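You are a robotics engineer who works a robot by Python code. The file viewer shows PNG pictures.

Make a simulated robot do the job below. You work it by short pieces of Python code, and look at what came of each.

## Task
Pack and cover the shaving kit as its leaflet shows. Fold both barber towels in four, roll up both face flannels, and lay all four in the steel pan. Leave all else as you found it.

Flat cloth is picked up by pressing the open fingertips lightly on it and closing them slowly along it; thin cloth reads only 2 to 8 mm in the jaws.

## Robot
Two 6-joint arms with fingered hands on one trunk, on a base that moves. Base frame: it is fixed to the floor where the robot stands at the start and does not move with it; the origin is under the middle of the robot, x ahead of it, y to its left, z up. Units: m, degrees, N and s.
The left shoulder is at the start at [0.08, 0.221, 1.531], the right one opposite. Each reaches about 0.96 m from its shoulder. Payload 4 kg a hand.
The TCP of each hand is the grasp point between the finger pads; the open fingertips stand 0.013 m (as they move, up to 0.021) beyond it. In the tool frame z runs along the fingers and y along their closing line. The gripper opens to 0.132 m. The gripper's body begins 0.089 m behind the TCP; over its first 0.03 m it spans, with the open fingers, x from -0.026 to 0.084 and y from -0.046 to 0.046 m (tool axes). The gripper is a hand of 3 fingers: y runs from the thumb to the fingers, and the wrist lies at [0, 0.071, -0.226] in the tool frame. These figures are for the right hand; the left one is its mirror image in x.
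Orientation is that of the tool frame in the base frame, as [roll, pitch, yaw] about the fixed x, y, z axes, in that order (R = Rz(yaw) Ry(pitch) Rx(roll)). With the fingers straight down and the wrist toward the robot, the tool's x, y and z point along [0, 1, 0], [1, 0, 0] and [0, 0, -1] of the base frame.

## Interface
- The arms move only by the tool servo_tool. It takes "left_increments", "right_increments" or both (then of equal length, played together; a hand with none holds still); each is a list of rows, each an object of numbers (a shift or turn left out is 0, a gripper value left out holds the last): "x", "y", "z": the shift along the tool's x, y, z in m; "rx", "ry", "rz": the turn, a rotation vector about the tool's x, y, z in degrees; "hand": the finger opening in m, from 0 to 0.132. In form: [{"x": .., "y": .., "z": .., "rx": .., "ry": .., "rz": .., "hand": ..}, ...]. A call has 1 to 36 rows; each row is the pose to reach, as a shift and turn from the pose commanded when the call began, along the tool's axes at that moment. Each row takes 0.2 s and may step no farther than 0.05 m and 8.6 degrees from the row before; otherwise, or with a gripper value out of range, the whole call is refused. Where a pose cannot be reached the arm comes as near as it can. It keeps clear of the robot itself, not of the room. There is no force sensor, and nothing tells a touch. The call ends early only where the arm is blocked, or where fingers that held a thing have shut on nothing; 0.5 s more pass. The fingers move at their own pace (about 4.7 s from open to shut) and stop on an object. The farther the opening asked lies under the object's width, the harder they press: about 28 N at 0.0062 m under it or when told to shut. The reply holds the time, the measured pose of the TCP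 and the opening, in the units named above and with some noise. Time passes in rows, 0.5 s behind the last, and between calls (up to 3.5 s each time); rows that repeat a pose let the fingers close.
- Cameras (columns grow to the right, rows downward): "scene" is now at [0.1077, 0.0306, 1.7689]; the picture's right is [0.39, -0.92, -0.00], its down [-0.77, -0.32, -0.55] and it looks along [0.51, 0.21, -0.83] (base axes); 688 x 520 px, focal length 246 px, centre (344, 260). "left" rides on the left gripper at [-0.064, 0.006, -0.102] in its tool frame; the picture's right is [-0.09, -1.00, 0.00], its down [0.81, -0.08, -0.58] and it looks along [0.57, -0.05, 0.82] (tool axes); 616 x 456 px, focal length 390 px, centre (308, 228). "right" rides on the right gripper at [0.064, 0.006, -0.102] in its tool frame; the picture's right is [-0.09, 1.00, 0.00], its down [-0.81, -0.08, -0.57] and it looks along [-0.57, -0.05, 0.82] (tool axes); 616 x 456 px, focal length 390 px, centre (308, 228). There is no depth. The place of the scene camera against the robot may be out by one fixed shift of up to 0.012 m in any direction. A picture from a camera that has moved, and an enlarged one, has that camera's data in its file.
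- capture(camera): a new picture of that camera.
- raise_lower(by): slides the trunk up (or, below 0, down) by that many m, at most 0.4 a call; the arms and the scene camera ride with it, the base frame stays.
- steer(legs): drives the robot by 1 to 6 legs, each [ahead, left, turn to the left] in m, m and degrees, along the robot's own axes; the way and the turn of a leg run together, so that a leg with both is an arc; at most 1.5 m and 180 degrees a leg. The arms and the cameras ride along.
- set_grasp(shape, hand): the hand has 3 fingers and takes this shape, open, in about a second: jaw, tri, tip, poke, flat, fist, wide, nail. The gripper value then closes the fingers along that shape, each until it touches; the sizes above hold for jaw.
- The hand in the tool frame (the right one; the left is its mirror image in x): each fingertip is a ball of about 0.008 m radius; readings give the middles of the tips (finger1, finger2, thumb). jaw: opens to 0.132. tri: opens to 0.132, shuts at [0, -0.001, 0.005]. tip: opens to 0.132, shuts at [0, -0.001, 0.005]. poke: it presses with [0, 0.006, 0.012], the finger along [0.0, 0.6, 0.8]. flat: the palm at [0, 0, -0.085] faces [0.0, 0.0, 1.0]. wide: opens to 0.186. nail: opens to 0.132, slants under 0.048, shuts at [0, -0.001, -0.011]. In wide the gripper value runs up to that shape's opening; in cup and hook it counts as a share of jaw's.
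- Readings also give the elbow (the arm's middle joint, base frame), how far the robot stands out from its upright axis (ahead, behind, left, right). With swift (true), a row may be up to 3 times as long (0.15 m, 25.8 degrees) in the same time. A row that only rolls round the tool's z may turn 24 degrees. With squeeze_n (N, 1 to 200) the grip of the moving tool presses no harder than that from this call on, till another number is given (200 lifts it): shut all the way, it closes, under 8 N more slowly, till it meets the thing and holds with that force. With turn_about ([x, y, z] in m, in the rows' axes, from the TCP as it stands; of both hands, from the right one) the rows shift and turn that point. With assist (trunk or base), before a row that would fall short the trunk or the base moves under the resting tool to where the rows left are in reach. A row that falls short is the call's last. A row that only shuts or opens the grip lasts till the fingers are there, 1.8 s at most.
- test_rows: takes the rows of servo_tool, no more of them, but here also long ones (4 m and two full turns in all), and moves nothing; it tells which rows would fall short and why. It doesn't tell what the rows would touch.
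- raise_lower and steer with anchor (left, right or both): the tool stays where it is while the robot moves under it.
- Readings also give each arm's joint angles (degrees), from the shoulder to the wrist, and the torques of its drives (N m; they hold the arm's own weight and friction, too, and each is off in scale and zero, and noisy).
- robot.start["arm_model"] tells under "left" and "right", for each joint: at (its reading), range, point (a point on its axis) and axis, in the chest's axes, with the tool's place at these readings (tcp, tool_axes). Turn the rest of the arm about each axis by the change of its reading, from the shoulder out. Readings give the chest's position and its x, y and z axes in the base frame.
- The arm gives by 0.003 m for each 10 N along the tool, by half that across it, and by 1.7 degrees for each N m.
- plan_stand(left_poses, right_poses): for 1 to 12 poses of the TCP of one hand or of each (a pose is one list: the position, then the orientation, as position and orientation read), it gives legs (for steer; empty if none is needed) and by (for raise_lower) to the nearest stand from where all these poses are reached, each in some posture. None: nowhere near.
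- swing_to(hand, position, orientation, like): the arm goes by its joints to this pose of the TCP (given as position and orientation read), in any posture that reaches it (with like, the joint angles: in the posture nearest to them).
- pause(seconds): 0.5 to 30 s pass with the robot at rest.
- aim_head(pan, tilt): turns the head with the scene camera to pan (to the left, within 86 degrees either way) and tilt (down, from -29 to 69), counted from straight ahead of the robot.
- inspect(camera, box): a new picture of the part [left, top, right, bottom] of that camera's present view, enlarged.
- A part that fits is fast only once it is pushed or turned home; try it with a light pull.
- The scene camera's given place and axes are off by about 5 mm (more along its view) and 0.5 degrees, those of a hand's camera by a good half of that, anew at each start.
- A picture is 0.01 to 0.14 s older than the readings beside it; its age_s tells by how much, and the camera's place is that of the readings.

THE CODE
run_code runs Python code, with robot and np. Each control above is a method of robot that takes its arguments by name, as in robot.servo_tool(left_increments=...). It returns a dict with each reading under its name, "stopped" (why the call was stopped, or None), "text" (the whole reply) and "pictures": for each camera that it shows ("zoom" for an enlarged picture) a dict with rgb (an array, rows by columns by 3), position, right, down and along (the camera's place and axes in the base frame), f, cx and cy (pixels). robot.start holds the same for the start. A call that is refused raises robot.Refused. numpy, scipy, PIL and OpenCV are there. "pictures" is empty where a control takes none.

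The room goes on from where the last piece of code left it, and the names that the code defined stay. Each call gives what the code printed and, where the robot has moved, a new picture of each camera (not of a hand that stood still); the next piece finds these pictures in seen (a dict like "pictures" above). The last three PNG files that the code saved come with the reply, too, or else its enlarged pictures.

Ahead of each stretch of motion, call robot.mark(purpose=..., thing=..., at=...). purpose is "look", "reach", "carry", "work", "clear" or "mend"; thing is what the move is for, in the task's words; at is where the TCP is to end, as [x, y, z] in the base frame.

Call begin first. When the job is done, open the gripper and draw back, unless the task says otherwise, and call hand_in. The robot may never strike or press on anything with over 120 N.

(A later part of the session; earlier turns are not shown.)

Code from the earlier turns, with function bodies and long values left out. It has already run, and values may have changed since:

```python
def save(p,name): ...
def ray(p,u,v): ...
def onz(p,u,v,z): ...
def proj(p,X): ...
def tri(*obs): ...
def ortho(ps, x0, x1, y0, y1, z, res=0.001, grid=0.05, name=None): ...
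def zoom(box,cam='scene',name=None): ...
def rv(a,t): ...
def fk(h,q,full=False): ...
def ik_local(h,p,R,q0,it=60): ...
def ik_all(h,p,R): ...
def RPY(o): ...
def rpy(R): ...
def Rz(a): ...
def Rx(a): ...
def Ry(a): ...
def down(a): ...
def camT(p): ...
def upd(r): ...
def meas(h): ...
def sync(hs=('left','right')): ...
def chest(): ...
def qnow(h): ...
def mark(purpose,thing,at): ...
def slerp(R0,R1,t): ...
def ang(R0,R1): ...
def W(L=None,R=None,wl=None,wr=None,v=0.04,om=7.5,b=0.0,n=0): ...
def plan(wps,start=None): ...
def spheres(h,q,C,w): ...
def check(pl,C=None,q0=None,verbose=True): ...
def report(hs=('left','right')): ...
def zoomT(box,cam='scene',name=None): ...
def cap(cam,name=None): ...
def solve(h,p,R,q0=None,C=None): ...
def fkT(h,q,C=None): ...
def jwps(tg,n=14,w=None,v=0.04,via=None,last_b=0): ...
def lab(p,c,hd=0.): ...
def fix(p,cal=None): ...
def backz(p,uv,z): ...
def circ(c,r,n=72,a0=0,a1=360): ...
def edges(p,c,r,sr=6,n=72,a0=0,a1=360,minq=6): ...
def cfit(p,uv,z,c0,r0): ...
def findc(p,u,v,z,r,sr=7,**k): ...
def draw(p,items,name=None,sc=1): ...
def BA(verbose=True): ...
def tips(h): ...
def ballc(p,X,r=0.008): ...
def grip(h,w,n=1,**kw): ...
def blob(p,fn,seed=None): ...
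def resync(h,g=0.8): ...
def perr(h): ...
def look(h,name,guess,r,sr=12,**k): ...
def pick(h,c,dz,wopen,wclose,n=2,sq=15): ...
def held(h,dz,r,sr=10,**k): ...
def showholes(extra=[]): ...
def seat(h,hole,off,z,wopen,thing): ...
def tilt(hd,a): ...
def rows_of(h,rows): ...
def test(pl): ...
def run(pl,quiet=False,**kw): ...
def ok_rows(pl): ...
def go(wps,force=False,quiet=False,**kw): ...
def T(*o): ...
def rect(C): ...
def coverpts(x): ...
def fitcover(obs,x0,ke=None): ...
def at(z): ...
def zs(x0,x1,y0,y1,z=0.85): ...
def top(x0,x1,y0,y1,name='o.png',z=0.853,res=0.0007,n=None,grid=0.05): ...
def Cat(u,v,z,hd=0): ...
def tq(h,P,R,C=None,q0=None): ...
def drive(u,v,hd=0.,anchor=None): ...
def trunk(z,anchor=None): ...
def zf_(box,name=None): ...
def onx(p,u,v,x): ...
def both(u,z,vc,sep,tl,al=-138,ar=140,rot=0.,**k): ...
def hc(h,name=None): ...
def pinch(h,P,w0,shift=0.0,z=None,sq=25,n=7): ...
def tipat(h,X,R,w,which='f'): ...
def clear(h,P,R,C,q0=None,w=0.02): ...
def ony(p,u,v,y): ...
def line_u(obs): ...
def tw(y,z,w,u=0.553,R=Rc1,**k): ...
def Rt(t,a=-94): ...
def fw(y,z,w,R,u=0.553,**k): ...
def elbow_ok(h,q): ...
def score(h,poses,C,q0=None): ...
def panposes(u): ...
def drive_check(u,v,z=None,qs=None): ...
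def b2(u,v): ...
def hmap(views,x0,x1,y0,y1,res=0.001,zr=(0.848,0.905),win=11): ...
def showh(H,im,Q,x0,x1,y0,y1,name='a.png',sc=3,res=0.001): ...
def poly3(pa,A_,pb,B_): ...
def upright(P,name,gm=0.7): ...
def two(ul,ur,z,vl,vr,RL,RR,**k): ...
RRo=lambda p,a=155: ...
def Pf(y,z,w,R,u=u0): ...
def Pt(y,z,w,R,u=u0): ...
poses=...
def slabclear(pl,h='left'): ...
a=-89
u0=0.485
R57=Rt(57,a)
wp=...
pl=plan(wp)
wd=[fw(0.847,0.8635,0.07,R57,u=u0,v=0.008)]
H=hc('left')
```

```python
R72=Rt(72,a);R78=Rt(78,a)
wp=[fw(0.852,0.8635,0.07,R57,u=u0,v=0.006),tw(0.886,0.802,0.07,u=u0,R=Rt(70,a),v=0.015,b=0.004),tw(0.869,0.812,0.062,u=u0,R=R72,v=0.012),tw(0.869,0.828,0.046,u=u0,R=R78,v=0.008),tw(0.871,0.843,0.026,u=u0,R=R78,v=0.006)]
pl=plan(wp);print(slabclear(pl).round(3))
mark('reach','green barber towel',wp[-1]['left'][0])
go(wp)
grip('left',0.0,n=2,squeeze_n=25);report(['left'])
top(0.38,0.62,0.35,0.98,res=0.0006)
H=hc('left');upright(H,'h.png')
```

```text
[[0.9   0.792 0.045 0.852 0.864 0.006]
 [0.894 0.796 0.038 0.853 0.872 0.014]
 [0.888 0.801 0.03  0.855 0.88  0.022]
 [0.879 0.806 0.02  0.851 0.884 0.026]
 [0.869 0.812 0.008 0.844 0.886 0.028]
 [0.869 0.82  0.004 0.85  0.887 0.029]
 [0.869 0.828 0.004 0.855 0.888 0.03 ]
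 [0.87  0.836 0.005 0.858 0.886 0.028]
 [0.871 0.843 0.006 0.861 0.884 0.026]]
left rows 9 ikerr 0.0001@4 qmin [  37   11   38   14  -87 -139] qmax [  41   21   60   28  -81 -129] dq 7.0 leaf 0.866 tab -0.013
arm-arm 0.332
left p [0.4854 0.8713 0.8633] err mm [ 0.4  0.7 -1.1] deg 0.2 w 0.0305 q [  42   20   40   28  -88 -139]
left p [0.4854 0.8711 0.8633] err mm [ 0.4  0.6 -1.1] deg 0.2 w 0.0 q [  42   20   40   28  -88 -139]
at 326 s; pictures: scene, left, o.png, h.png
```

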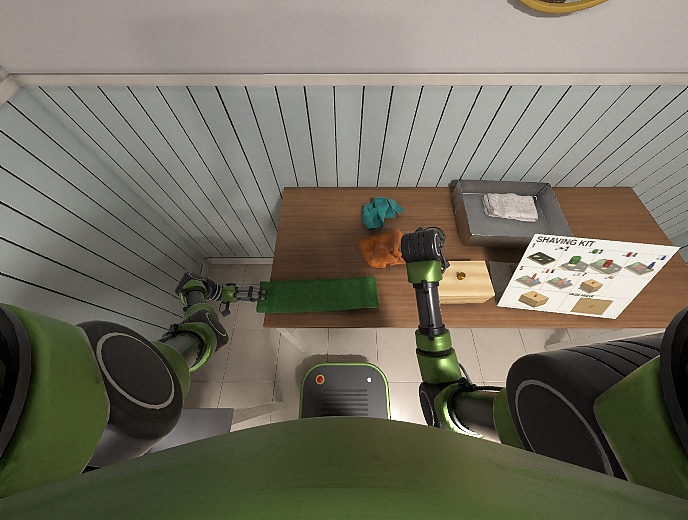

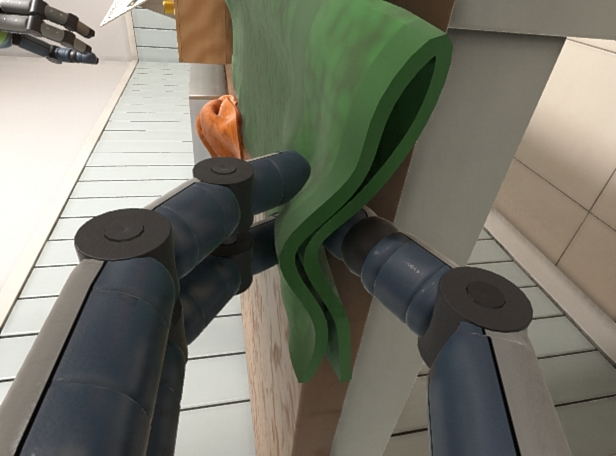

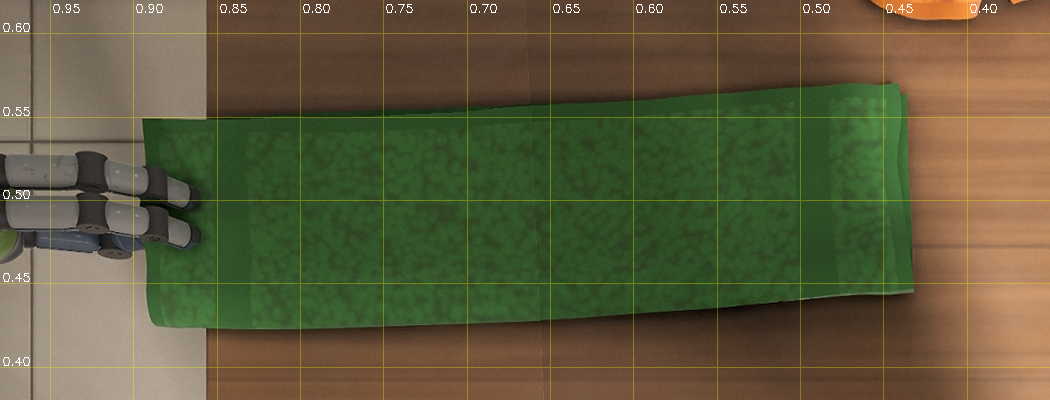

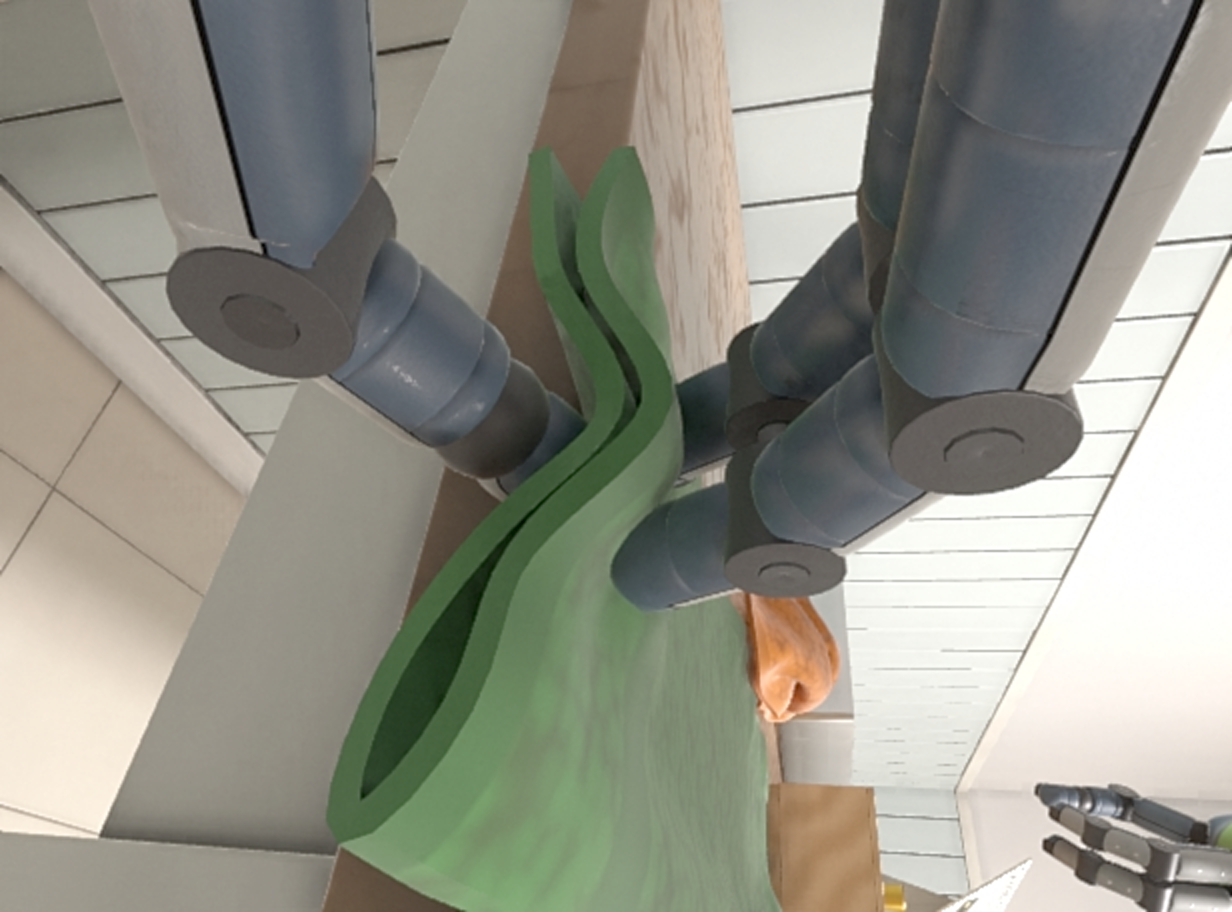

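```python
wp=[W(L=([u0,0.925,0.905],Rt(64,a)),v=0.02,b=0.03),W(L=([u0,0.985,0.985],Rt(46,a)),v=0.022,b=0.03),W(L=([u0+0.002,0.995,1.045],Ry(-4)@Rt(32,a)),v=0.018)]
pl=plan(wp);print(check(pl),ok_rows(pl))
q=check.q
def Pp(t,p,aa=a): return Ry(-p)@Rt(t,aa)
wf=[W(L=([u0+0.002,0.90,1.055],Pp(14,10)),v=0.025,b=0.04),W(L=([u0+0.004,0.80,1.015],Pp(2,10)),v=0.025,b=0.04),W(L=([u0+0.006,0.725,0.935],Pp(-6,4)),v=0.022,b=0.03),W(L=([u0+0.008,0.70,0.88],Pp(-10,0)),v=0.015)]
pl2=plan(wf,start={'left':pl['left'][-1][:2]});print(check(pl2,q0=q))
```

```text
left rows 12 ikerr 0.0001@0 qmin [  40    9   49   -4 -108 -136] qmax [  43   18  107   25  -91 -130] dq 7.0 leaf 0.870 tab 0.011
arm-arm 0.332
True True
left rows 18 ikerr 0.0000@2 qmin [ -29   -9   83  -46 -111 -127] qmax [  36    5  126   -7 -102  -67] dq 6.0 leaf 0.565 tab 0.097
arm-arm 0.159
True
at 326 s; pictures: scene
```

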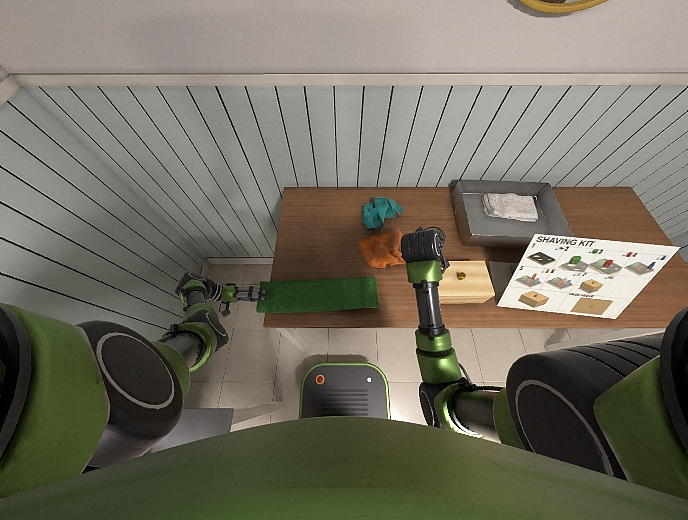

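```python
mark('work','green barber towel',wp[-1]['left'][0])
go(wp)
top(0.36,0.66,0.5,1.1,res=0.0006)
H=hc('left');upright(H,'h.png')
```

```text
left rows 12 ikerr 0.0001@0 qmin [  40    9   49   -4 -108 -136] qmax [  43   18  107   25  -91 -130] dq 7.0 leaf 0.870 tab 0.011
arm-arm 0.332
left p [0.4868 0.9954 1.0437] err mm [-0.2  0.4 -1.3] deg 0.2 w 0.0 q [  41    9  107   -4 -108 -131]
at 329 s; pictures: scene, left, o.png, h.png
```

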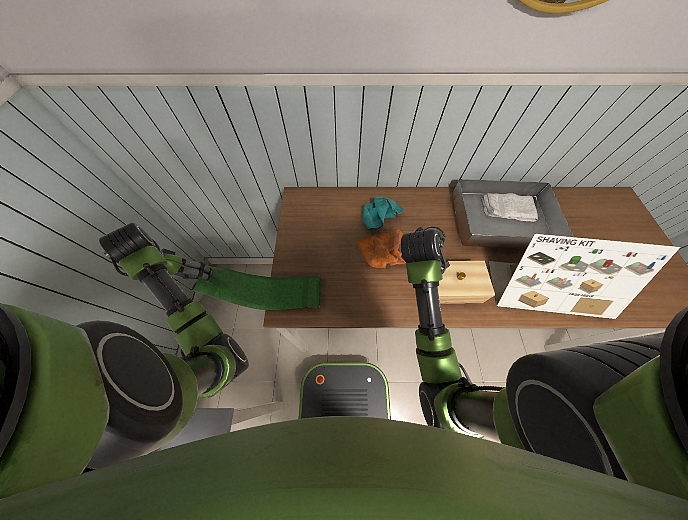

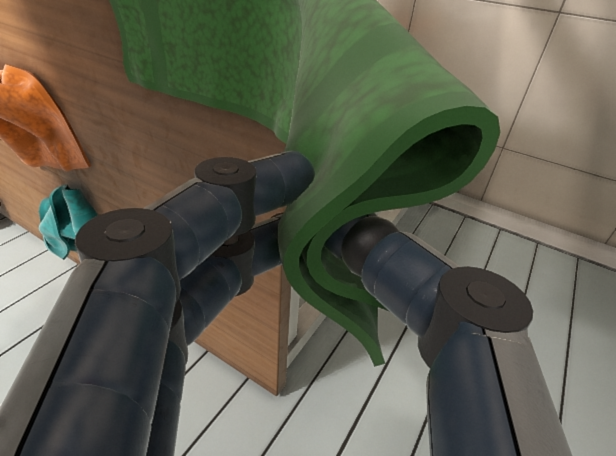

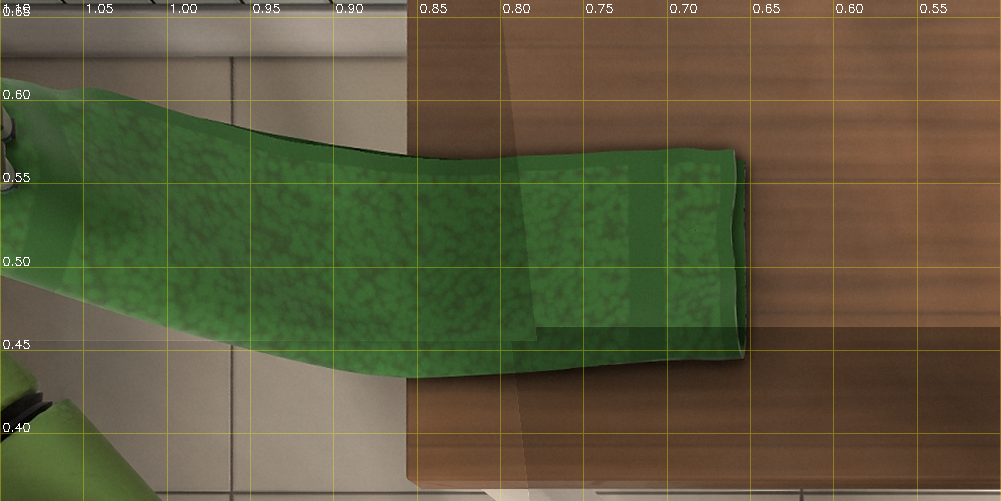

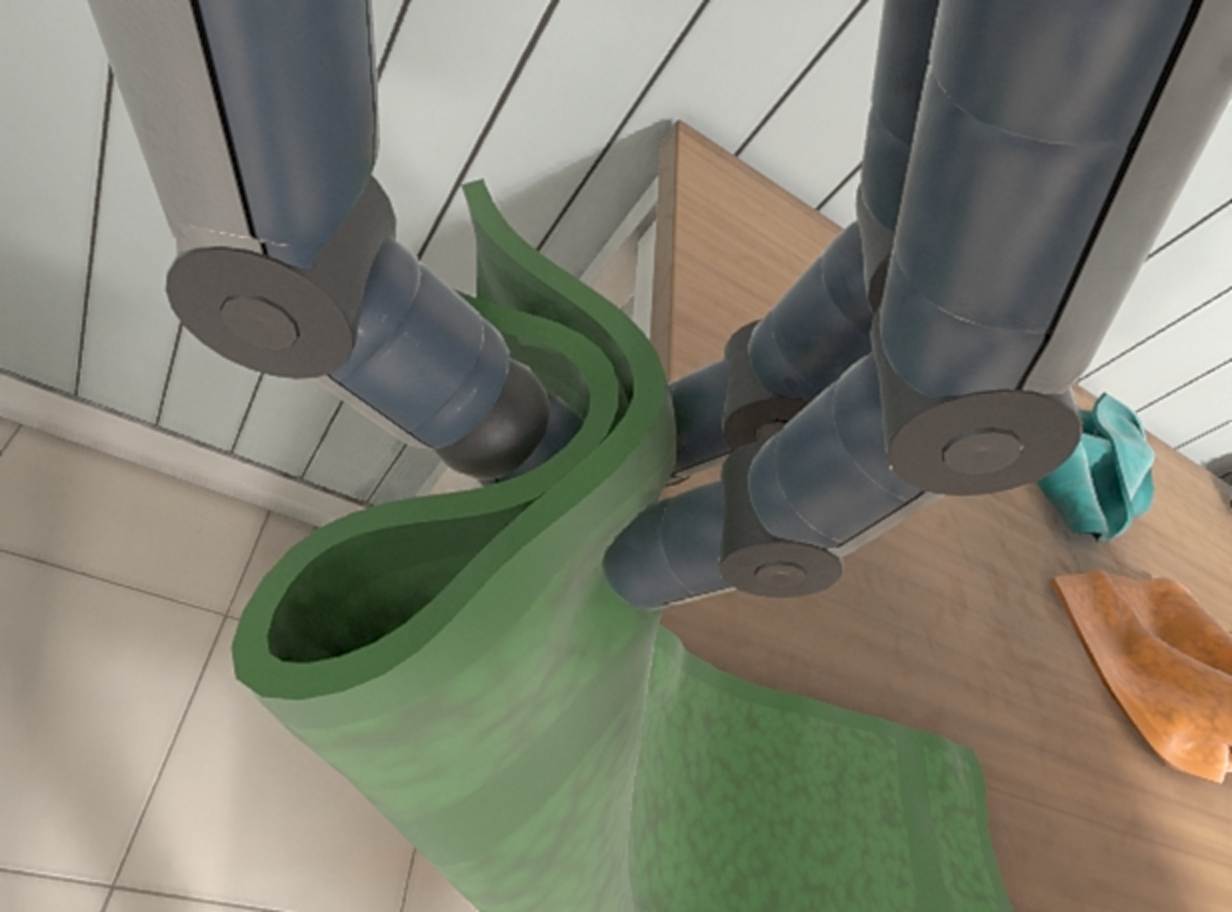

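```python
wf=[W(L=([0.488,1.001,1.064],Pp(27,6)),v=0.015,b=0.008),W(L=([0.493,0.90,1.068],Pp(14,10)),v=0.025,b=0.04),W(L=([0.499,0.80,1.028],Pp(2,10)),v=0.025,b=0.04),W(L=([0.505,0.728,0.945],Pp(-6,4,-88)),v=0.022,b=0.03),W(L=([0.507,0.711,0.893],Pp(-10,0,-87)),v=0.015)]
mark('work','green barber towel',wf[-1]['left'][0])
go(wf)
top(0.36,0.66,0.55,1.0,res=0.0005)
H=hc('left');upright(H,'h.png')
```

```text
left rows 19 ikerr 0.0000@7 qmin [ -26   -7   84  -46 -111 -130] qmax [  39    9  126   -6 -104  -69] dq 6.0 leaf 0.576 tab 0.110
arm-arm 0.162
left p [0.5078 0.7104 0.8923] err mm [ 0.8 -0.6 -0.7] deg 0.3 w 0.0 q [ -26    4   85  -46 -111  -69]
at 333 s; pictures: scene, left, o.png, h.png
```

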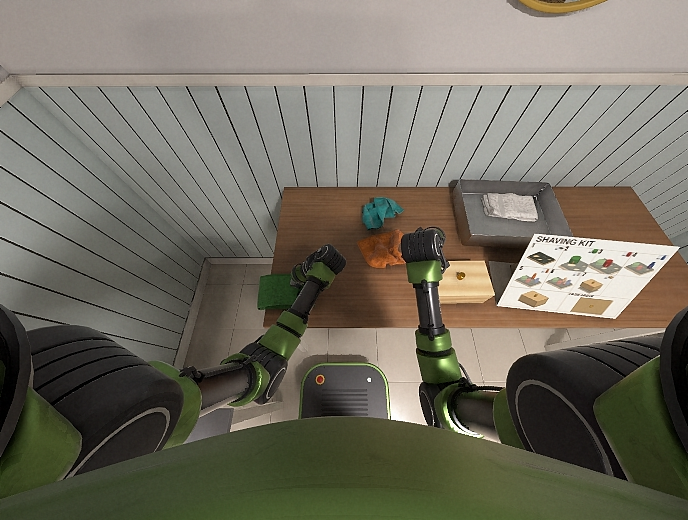

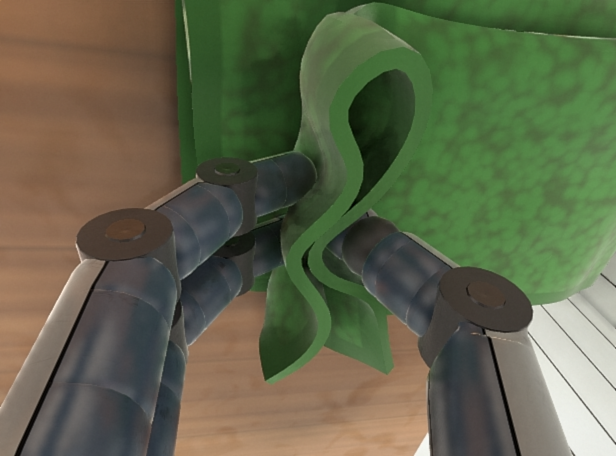

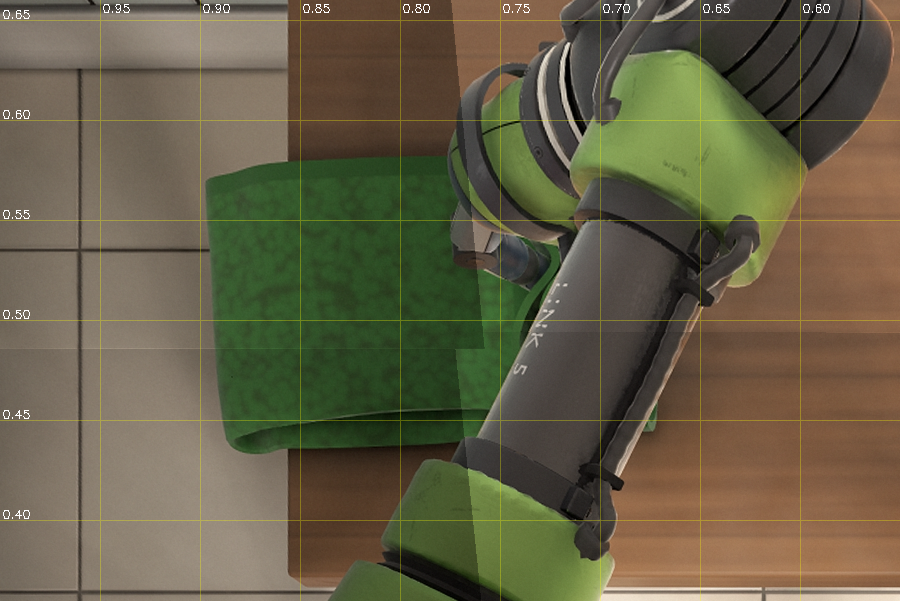

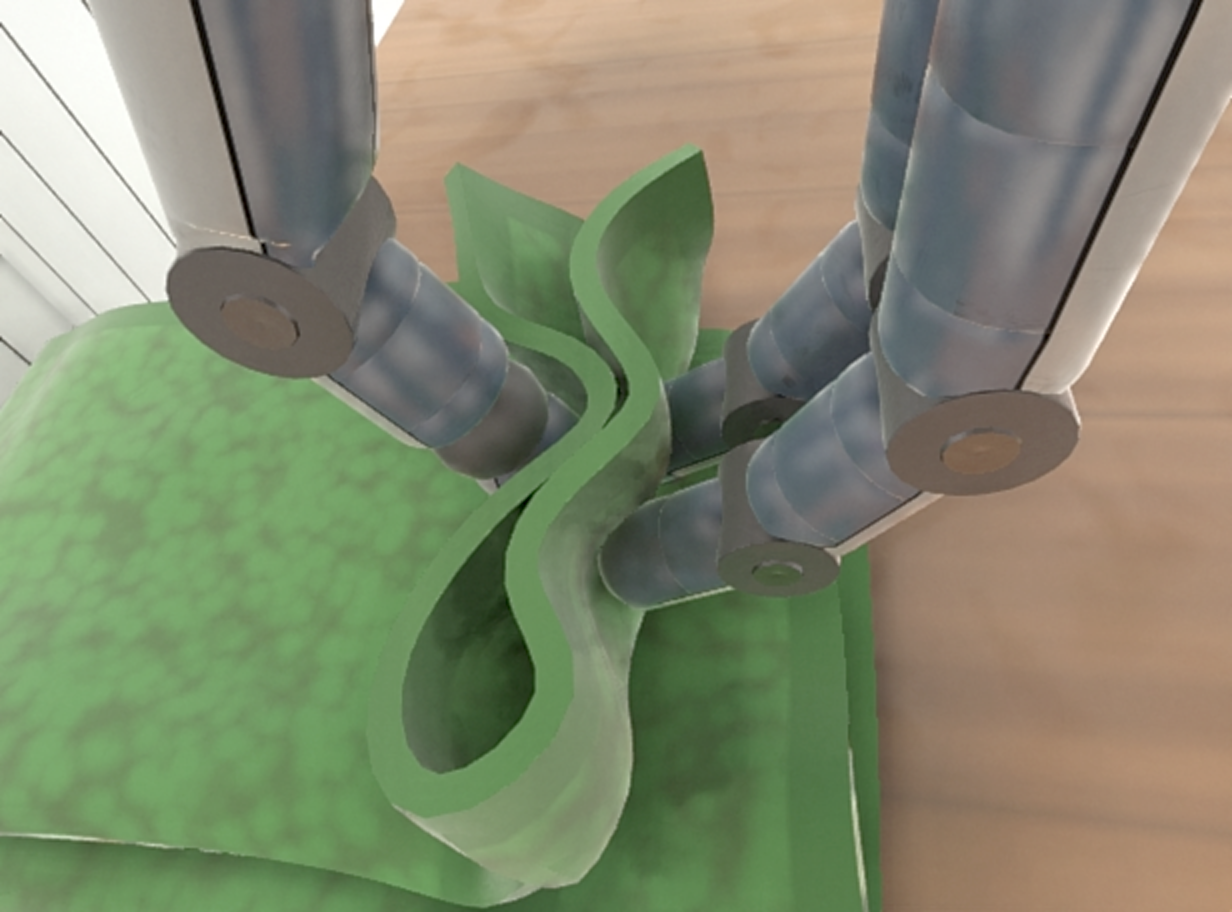

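```python
Re=Pp(-10,0,-87)
wr=[tw(0.721,0.882,0.0,u=0.507,R=Re,v=0.006),tw(0.719,0.880,0.03,u=0.507,R=Re,n=5),tw(0.716,0.881,0.05,u=0.507,R=Pp(-8,0,-87),n=4),tw(0.700,0.884,0.055,u=0.506,R=Pp(-6,0,-87),v=0.008,b=0.004),tw(0.715,0.925,0.06,u=0.506,R=Pp(2,0,-88),v=0.015,b=0.015),tw(0.80,0.935,0.065,u=0.503,R=Pp(20,0,-89),v=0.03)]
mark('clear','green barber towel',wr[-1]['left'][0])
go(wr)
top(0.36,0.66,0.55,1.0,res=0.0005)
H=hc('left');upright(H,'h.png')
```

```text
left rows 20 ikerr 0.0001@11 qmin [ -29   -3   80  -46 -112  -93] qmax [  -1    7  107  -21 -104  -64] dq 8.0 leaf 0.546 tab 0.097
arm-arm 0.140
left p [0.504  0.7637 0.9516] err mm [ 0.4  0.4 -1. ] deg 0.4 w 0.0645 q [  -1   -4  108  -20 -103  -93]
at 338 s; pictures: scene, left, o.png, h.png
```

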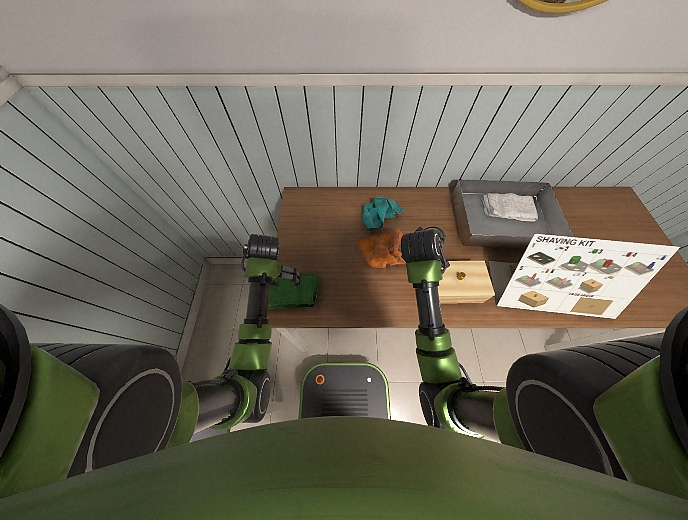

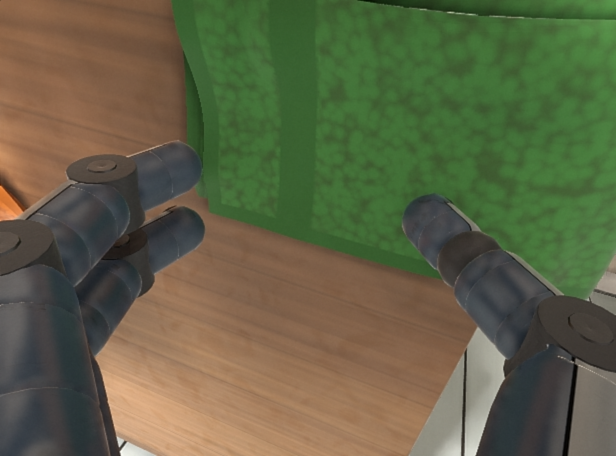

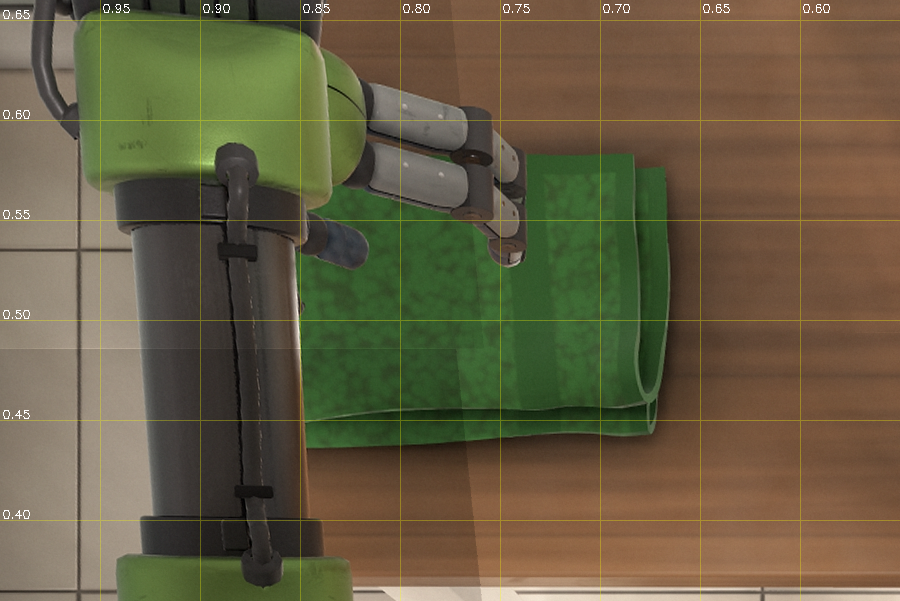

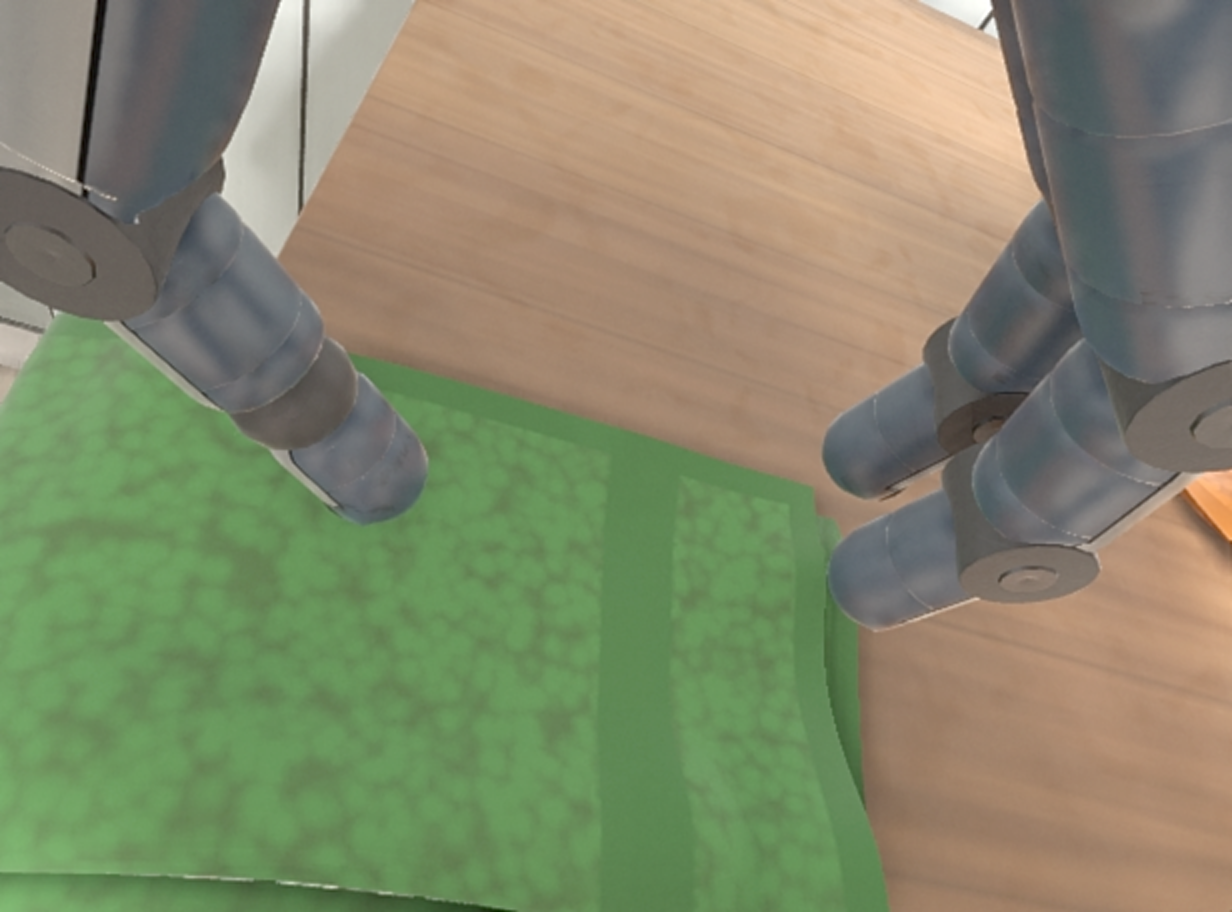

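```python
u1=0.503
wp=[tw(0.915,0.90,0.075,u=u1,R=Rt(42,a),v=0.035,b=0.02),tw(0.928,0.825,0.08,u=u1,R=Rt(62,a),v=0.025,b=0.02),tw(0.888,0.800,0.078,u=u1,R=Rt(71,a),v=0.018)]
pl=plan(wp);print(slabclear(pl).round(3))
mark('reach','green barber towel',wp[-1]['left'][0])
go(wp)
top(0.36,0.66,0.55,1.0,res=0.0005)
H=hc('left');upright(H,'h.png')
```

```text
[[0.832 0.926 0.068 0.756 0.961 0.103]
 [0.863 0.916 0.058 0.789 0.961 0.103]
 [0.894 0.907 0.059 0.823 0.96  0.102]
 [0.916 0.892 0.064 0.849 0.955 0.097]
 [0.921 0.866 0.058 0.862 0.938 0.08 ]
 [0.925 0.841 0.06  0.874 0.921 0.065]
 [0.921 0.822 0.056 0.877 0.907 0.052]
 [0.905 0.81  0.042 0.867 0.897 0.041]
 [0.888 0.8   0.031 0.856 0.889 0.031]]
left rows 9 ikerr 0.0001@8 qmin [   8   -3   39  -14 -101 -136] qmax [  39   22  105   24  -82 -100] dq 12.0 leaf 0.767 tab -0.013
arm-arm 0.313
left p [0.5044 0.8771 0.8447] err mm [ 1.2  0.6 -1. ] deg 0.2 w 0.0772 q [  39   21   40   24  -82 -136]
at 340 s; pictures: scene, left, o.png, h.png
```

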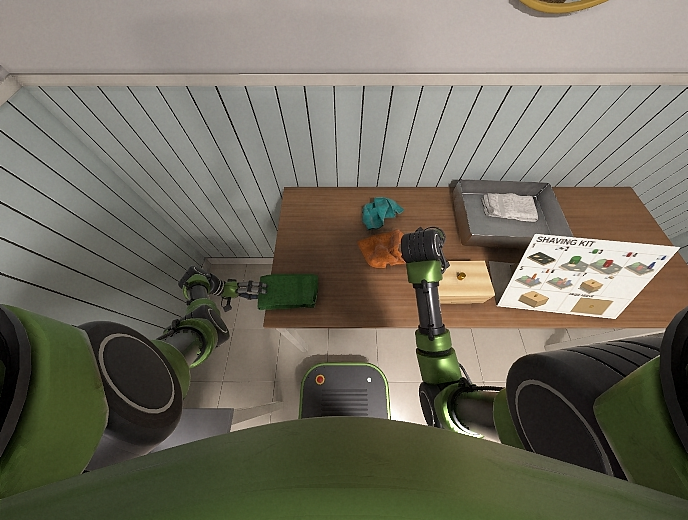

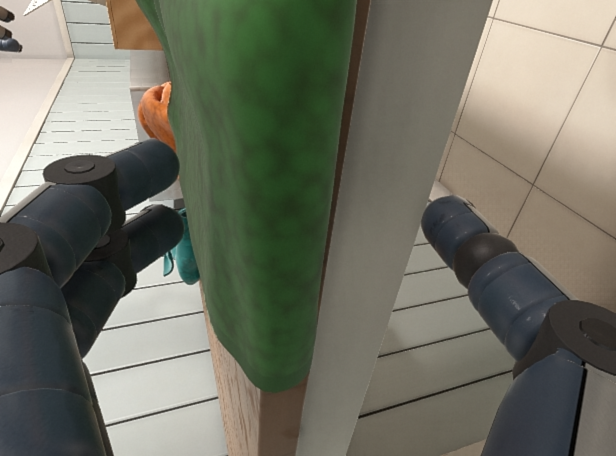

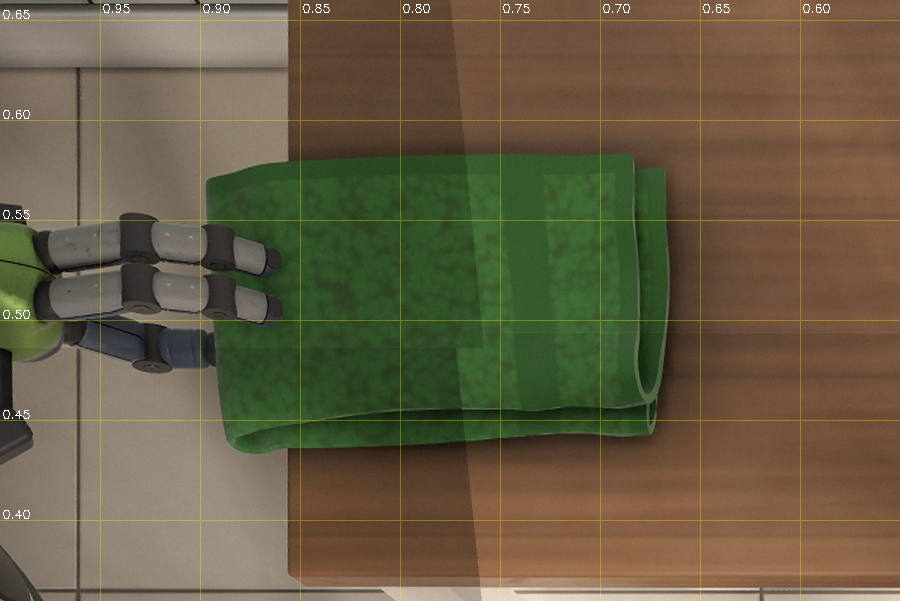

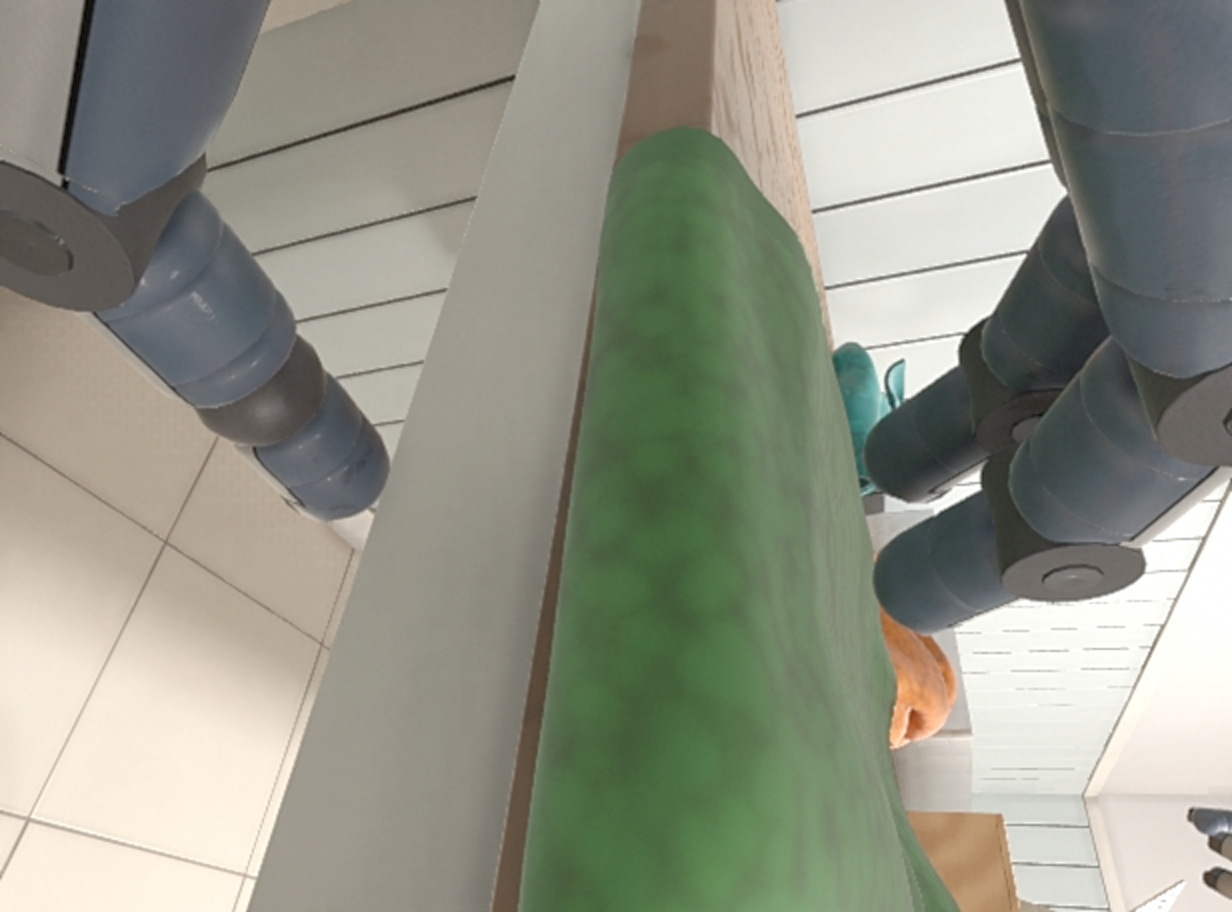

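```python
wp=[tw(0.869,0.808,0.068,u=u1,R=R72,v=0.012),tw(0.869,0.828,0.050,u=u1,R=R78,v=0.008),tw(0.872,0.843,0.030,u=u1,R=R78,v=0.006)]
mark('reach','green barber towel',wp[-1]['left'][0])
go(wp)
grip('left',0.0,n=2,squeeze_n=25);report(['left'])
top(0.36,0.66,0.55,1.0,res=0.0005)
H=hc('left');upright(H,'h.png')
```

```text
left rows 6 ikerr 0.0002@1 qmin [  38   19   33   25  -85 -139] qmax [  40   24   43   29  -83 -134] dq 6.0 leaf 0.865 tab -0.012
arm-arm 0.343
left p [0.5035 0.8719 0.8652] err mm [ 0.5  0.8 -1.1] deg 0.2 w 0.0262 q [  40   24   34   29  -85 -139]
left p [0.5037 0.8714 0.8655] err mm [ 0.6  0.3 -0.8] deg 0.3 w 0.0037 q [  40   24   34   29  -85 -139]
at 344 s; pictures: scene, left, o.png, h.png
```

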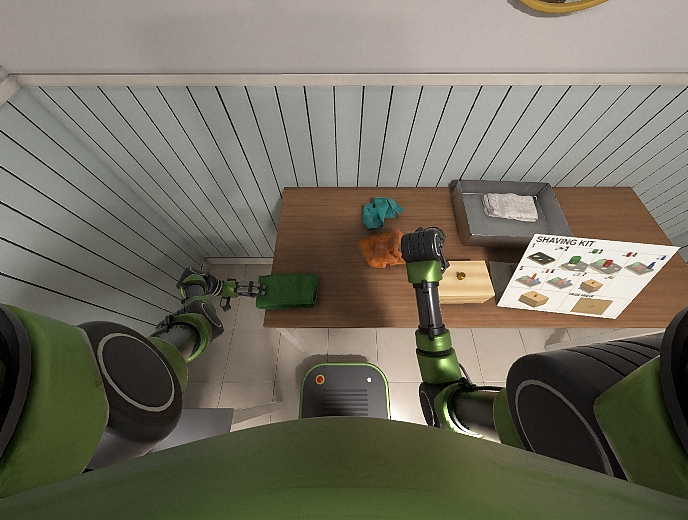

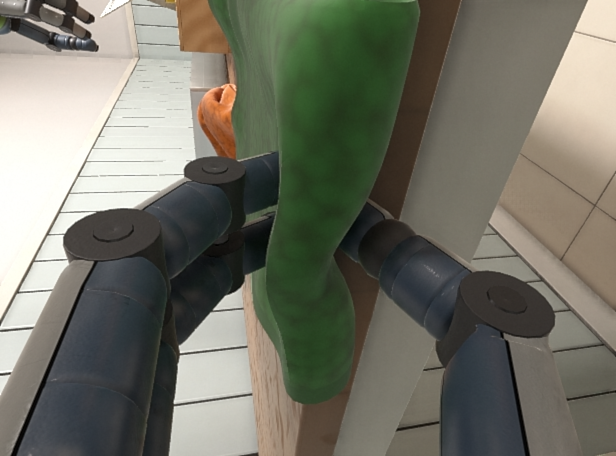

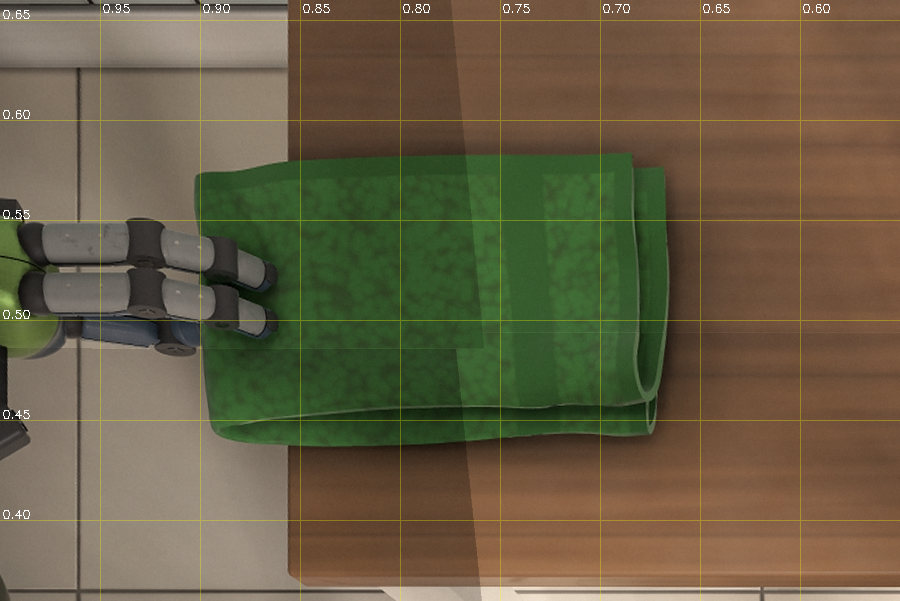

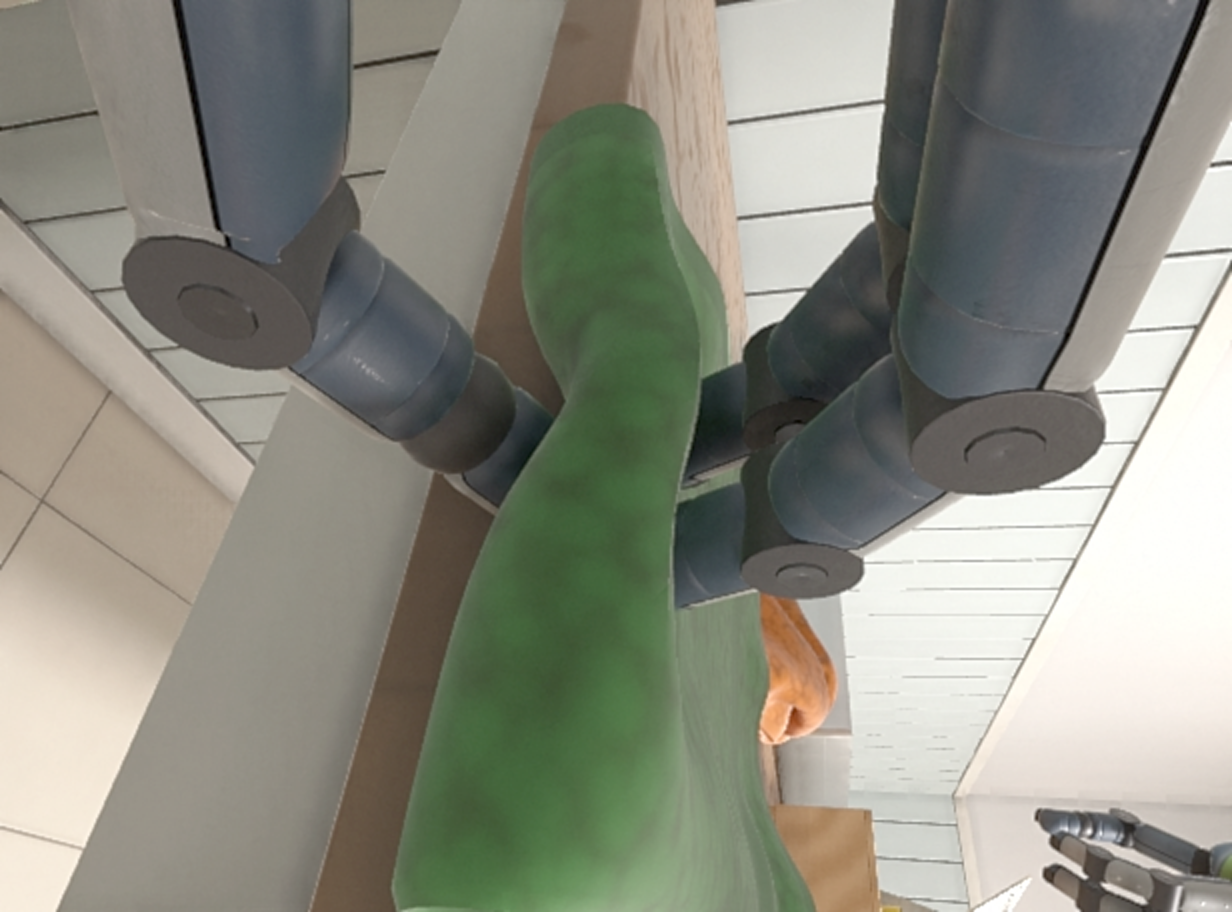

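```python
def pathN(un=0.772):
    return [([un-0.02,-0.265,1.165],Ry(-14)@Rt(6,-104)),([un-0.012,-0.295,1.085],Ry(-6)@Rt(8,-98)),([un-0.004,-0.215,0.98],Rt(16,-95)),([un+0.002,-0.14,0.908],Rt(24,-94)),([un+0.003,-0.122,0.89],Rt(27,-93))]
for st in [(0.12,-0.2,1.52),(0.12,-0.25,1.52),(0.12,-0.3,1.52),(0.07,-0.2,1.52),(0.07,-0.25,1.52),(0.16,-0.2,1.52),(0.16,-0.25,1.52),(0.1,-0.15,1.52),(0.1,-0.1,1.52),(0.12,-0.22,1.55),(0.16,-0.22,1.55)]:
    C=Cat(*st);q0=[-10,40,60,-30,-90,-100];o=[]
    for P,R in pathN():
        q,e,d=clear('left',np.array(P),R,C,q0=q0);q0=q;o.append('e%.3f d%.3f J4 %d J6 %d'%(e,d,q[2],q[4]))
    print(st,' | '.join(o))
```

```text
(0.12, -0.2, 1.52) e0.000 d0.144 J4 77 J6 -113 | e0.000 d0.110 J4 54 J6 -108 | e0.000 d0.078 J4 45 J6 -95 | e0.000 d0.038 J4 36 J6 -79 | e0.000 d0.031 J4 30 J6 -74
(0.12, -0.25, 1.52) e0.000 d0.136 J4 85 J6 -112 | e0.000 d0.110 J4 64 J6 -109 | e0.000 d0.066 J4 53 J6 -96 | e0.000 d0.031 J4 41 J6 -80 | e0.000 d0.025 J4 35 J6 -75
(0.12, -0.3, 1.52) e0.000 d0.128 J4 91 J6 -112 | e0.000 d0.108 J4 71 J6 -110 | e0.000 d0.059 J4 58 J6 -96 | e0.000 d0.029 J4 44 J6 -80 | e0.000 d0.024 J4 37 J6 -74
(0.07, -0.2, 1.52) e0.000 d0.144 J4 64 J6 -106 | e0.000 d0.110 J4 29 J6 -96 | e0.015 d0.089 J4 9 J6 -78 | e0.028 d0.068 J4 9 J6 -66 | e0.034 d0.054 J4 9 J6 -64
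(0.07, -0.25, 1.52) e0.000 d0.143 J4 72 J6 -107 | e0.000 d0.110 J4 46 J6 -101 | e0.000 d0.100 J4 23 J6 -82 | e0.017 d0.046 J4 27 J6 -74 | e0.024 d0.033 J4 27 J6 -71
(0.16, -0.2, 1.52) e0.015 d0.128 J4 86 J6 -115 | e0.000 d0.110 J4 66 J6 -113 | e0.000 d0.056 J4 60 J6 -101 | e0.000 d0.015 J4 54 J6 -87 | e0.000 d0.006 J4 51 J6 -83
(0.16, -0.25, 1.52) e0.012 d0.119 J4 93 J6 -115 | e0.000 d0.099 J4 75 J6 -114 | e0.000 d0.048 J4 66 J6 -102 | e0.000 d0.011 J4 58 J6 -87 | e0.000 d0.003 J4 54 J6 -82
(0.1, -0.15, 1.52) e0.000 d0.144 J4 63 J6 -109 | e0.000 d0.110 J4 26 J6 -97 | e0.005 d0.095 J4 17 J6 -83 | e0.012 d0.080 J4 2 J6 -64 | e0.016 d0.066 J4 2 J6 -61
(0.1, -0.1, 1.52) e0.000 d0.143 J4 50 J6 -107 | e0.025 d0.097 J4 19 J6 -96 | e0.028 d0.075 J4 19 J6 -86 | e0.027 d0.059 J4 19 J6 -74 | e0.029 d0.045 J4 19 J6 -71
(0.12, -0.22, 1.55) e0.000 d0.144 J4 78 J6 -110 | e0.000 d0.110 J4 54 J6 -105 | e0.000 d0.091 J4 41 J6 -90 | e0.000 d0.061 J4 23 J6 -70 | e0.005 d0.069 J4 6 J6 -59
(0.16, -0.22, 1.55) e0.000 d0.141 J4 87 J6 -114 | e0.000 d0.110 J4 66 J6 -110 | e0.000 d0.070 J4 57 J6 -97 | e0.000 d0.033 J4 48 J6 -81 | e0.000 d0.025 J4 43 J6 -76
at 344 s; pictures: none, as the robot has not moved
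```

```python
wl_=[W(L=([0.508,0.866,0.94],Rt(58,-90)),R=([0.575,0.315,1.11],Ry(-22)@down(130)),v=0.025,b=0.03),
     W(L=([0.56,0.80,1.08],Ry(-12)@Rt(28,-98)),R=([0.60,0.29,1.20],Ry(-35)@down(133)),v=0.035,b=0.05),
     W(L=([0.70,0.68,1.19],Ry(-20)@Rt(8,-106)),R=([0.63,0.26,1.29],Ry(-45)@down(135)),v=0.035)]
pl=plan(wl_);print(check(pl),ok_rows(pl))
print('drive clearance',drive_check(0.118,-0.2,qs=check.q))
```

```text
left rows 14 ikerr 0.0002@1 qmin [ -17    4   57  -40 -110 -131] qmax [  38   27  118   24  -92 -105] dq 14.0 leaf 0.677 tab 0.032
right rows 14 ikerr 0.0000@5 qmin [  -7   -6  126  -36  -80 -137] qmax [   6    5  141  -22  -71 -123] dq 2.0 leaf 0.305 tab 0.229
arm-arm 0.263
True True
drive clearance 0.14066512805769457
at 344 s; pictures: scene
```

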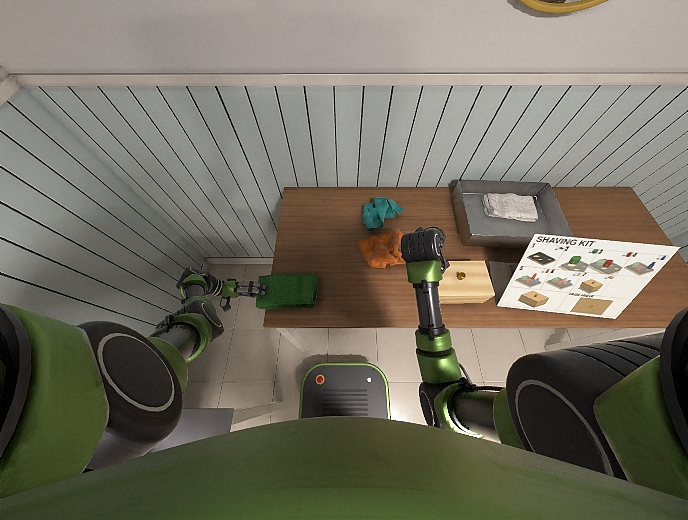

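```python
mark('carry','green barber towel',wl_[-1]['left'][0])
go(wl_)
H=hc('left');upright(H,'h.png')
zf_([200,170,420,340],'z.png')
```

```text
left rows 14 ikerr 0.0002@1 qmin [ -17    4   57  -40 -110 -131] qmax [  38   27  118   24  -92 -105] dq 14.0 leaf 0.677 tab 0.032
right rows 14 ikerr 0.0000@5 qmin [  -7   -6  126  -36  -80 -137] qmax [   6    5  141  -22  -71 -123] dq 2.0 leaf 0.305 tab 0.229
arm-arm 0.263
left p [0.7003 0.6793 1.1888] err mm [ 0.3 -0.7 -1.2] deg 0.4 w 0.004 q [ -17   26  106  -40 -108 -105]
right p [0.6317 0.2591 1.2888] err mm [ 1.7 -0.9 -1.2] deg 0.5 w 0.0382 q [   6    5  142  -22  -72 -137]
at 349 s; pictures: scene, right, left, h.png, z.png
```

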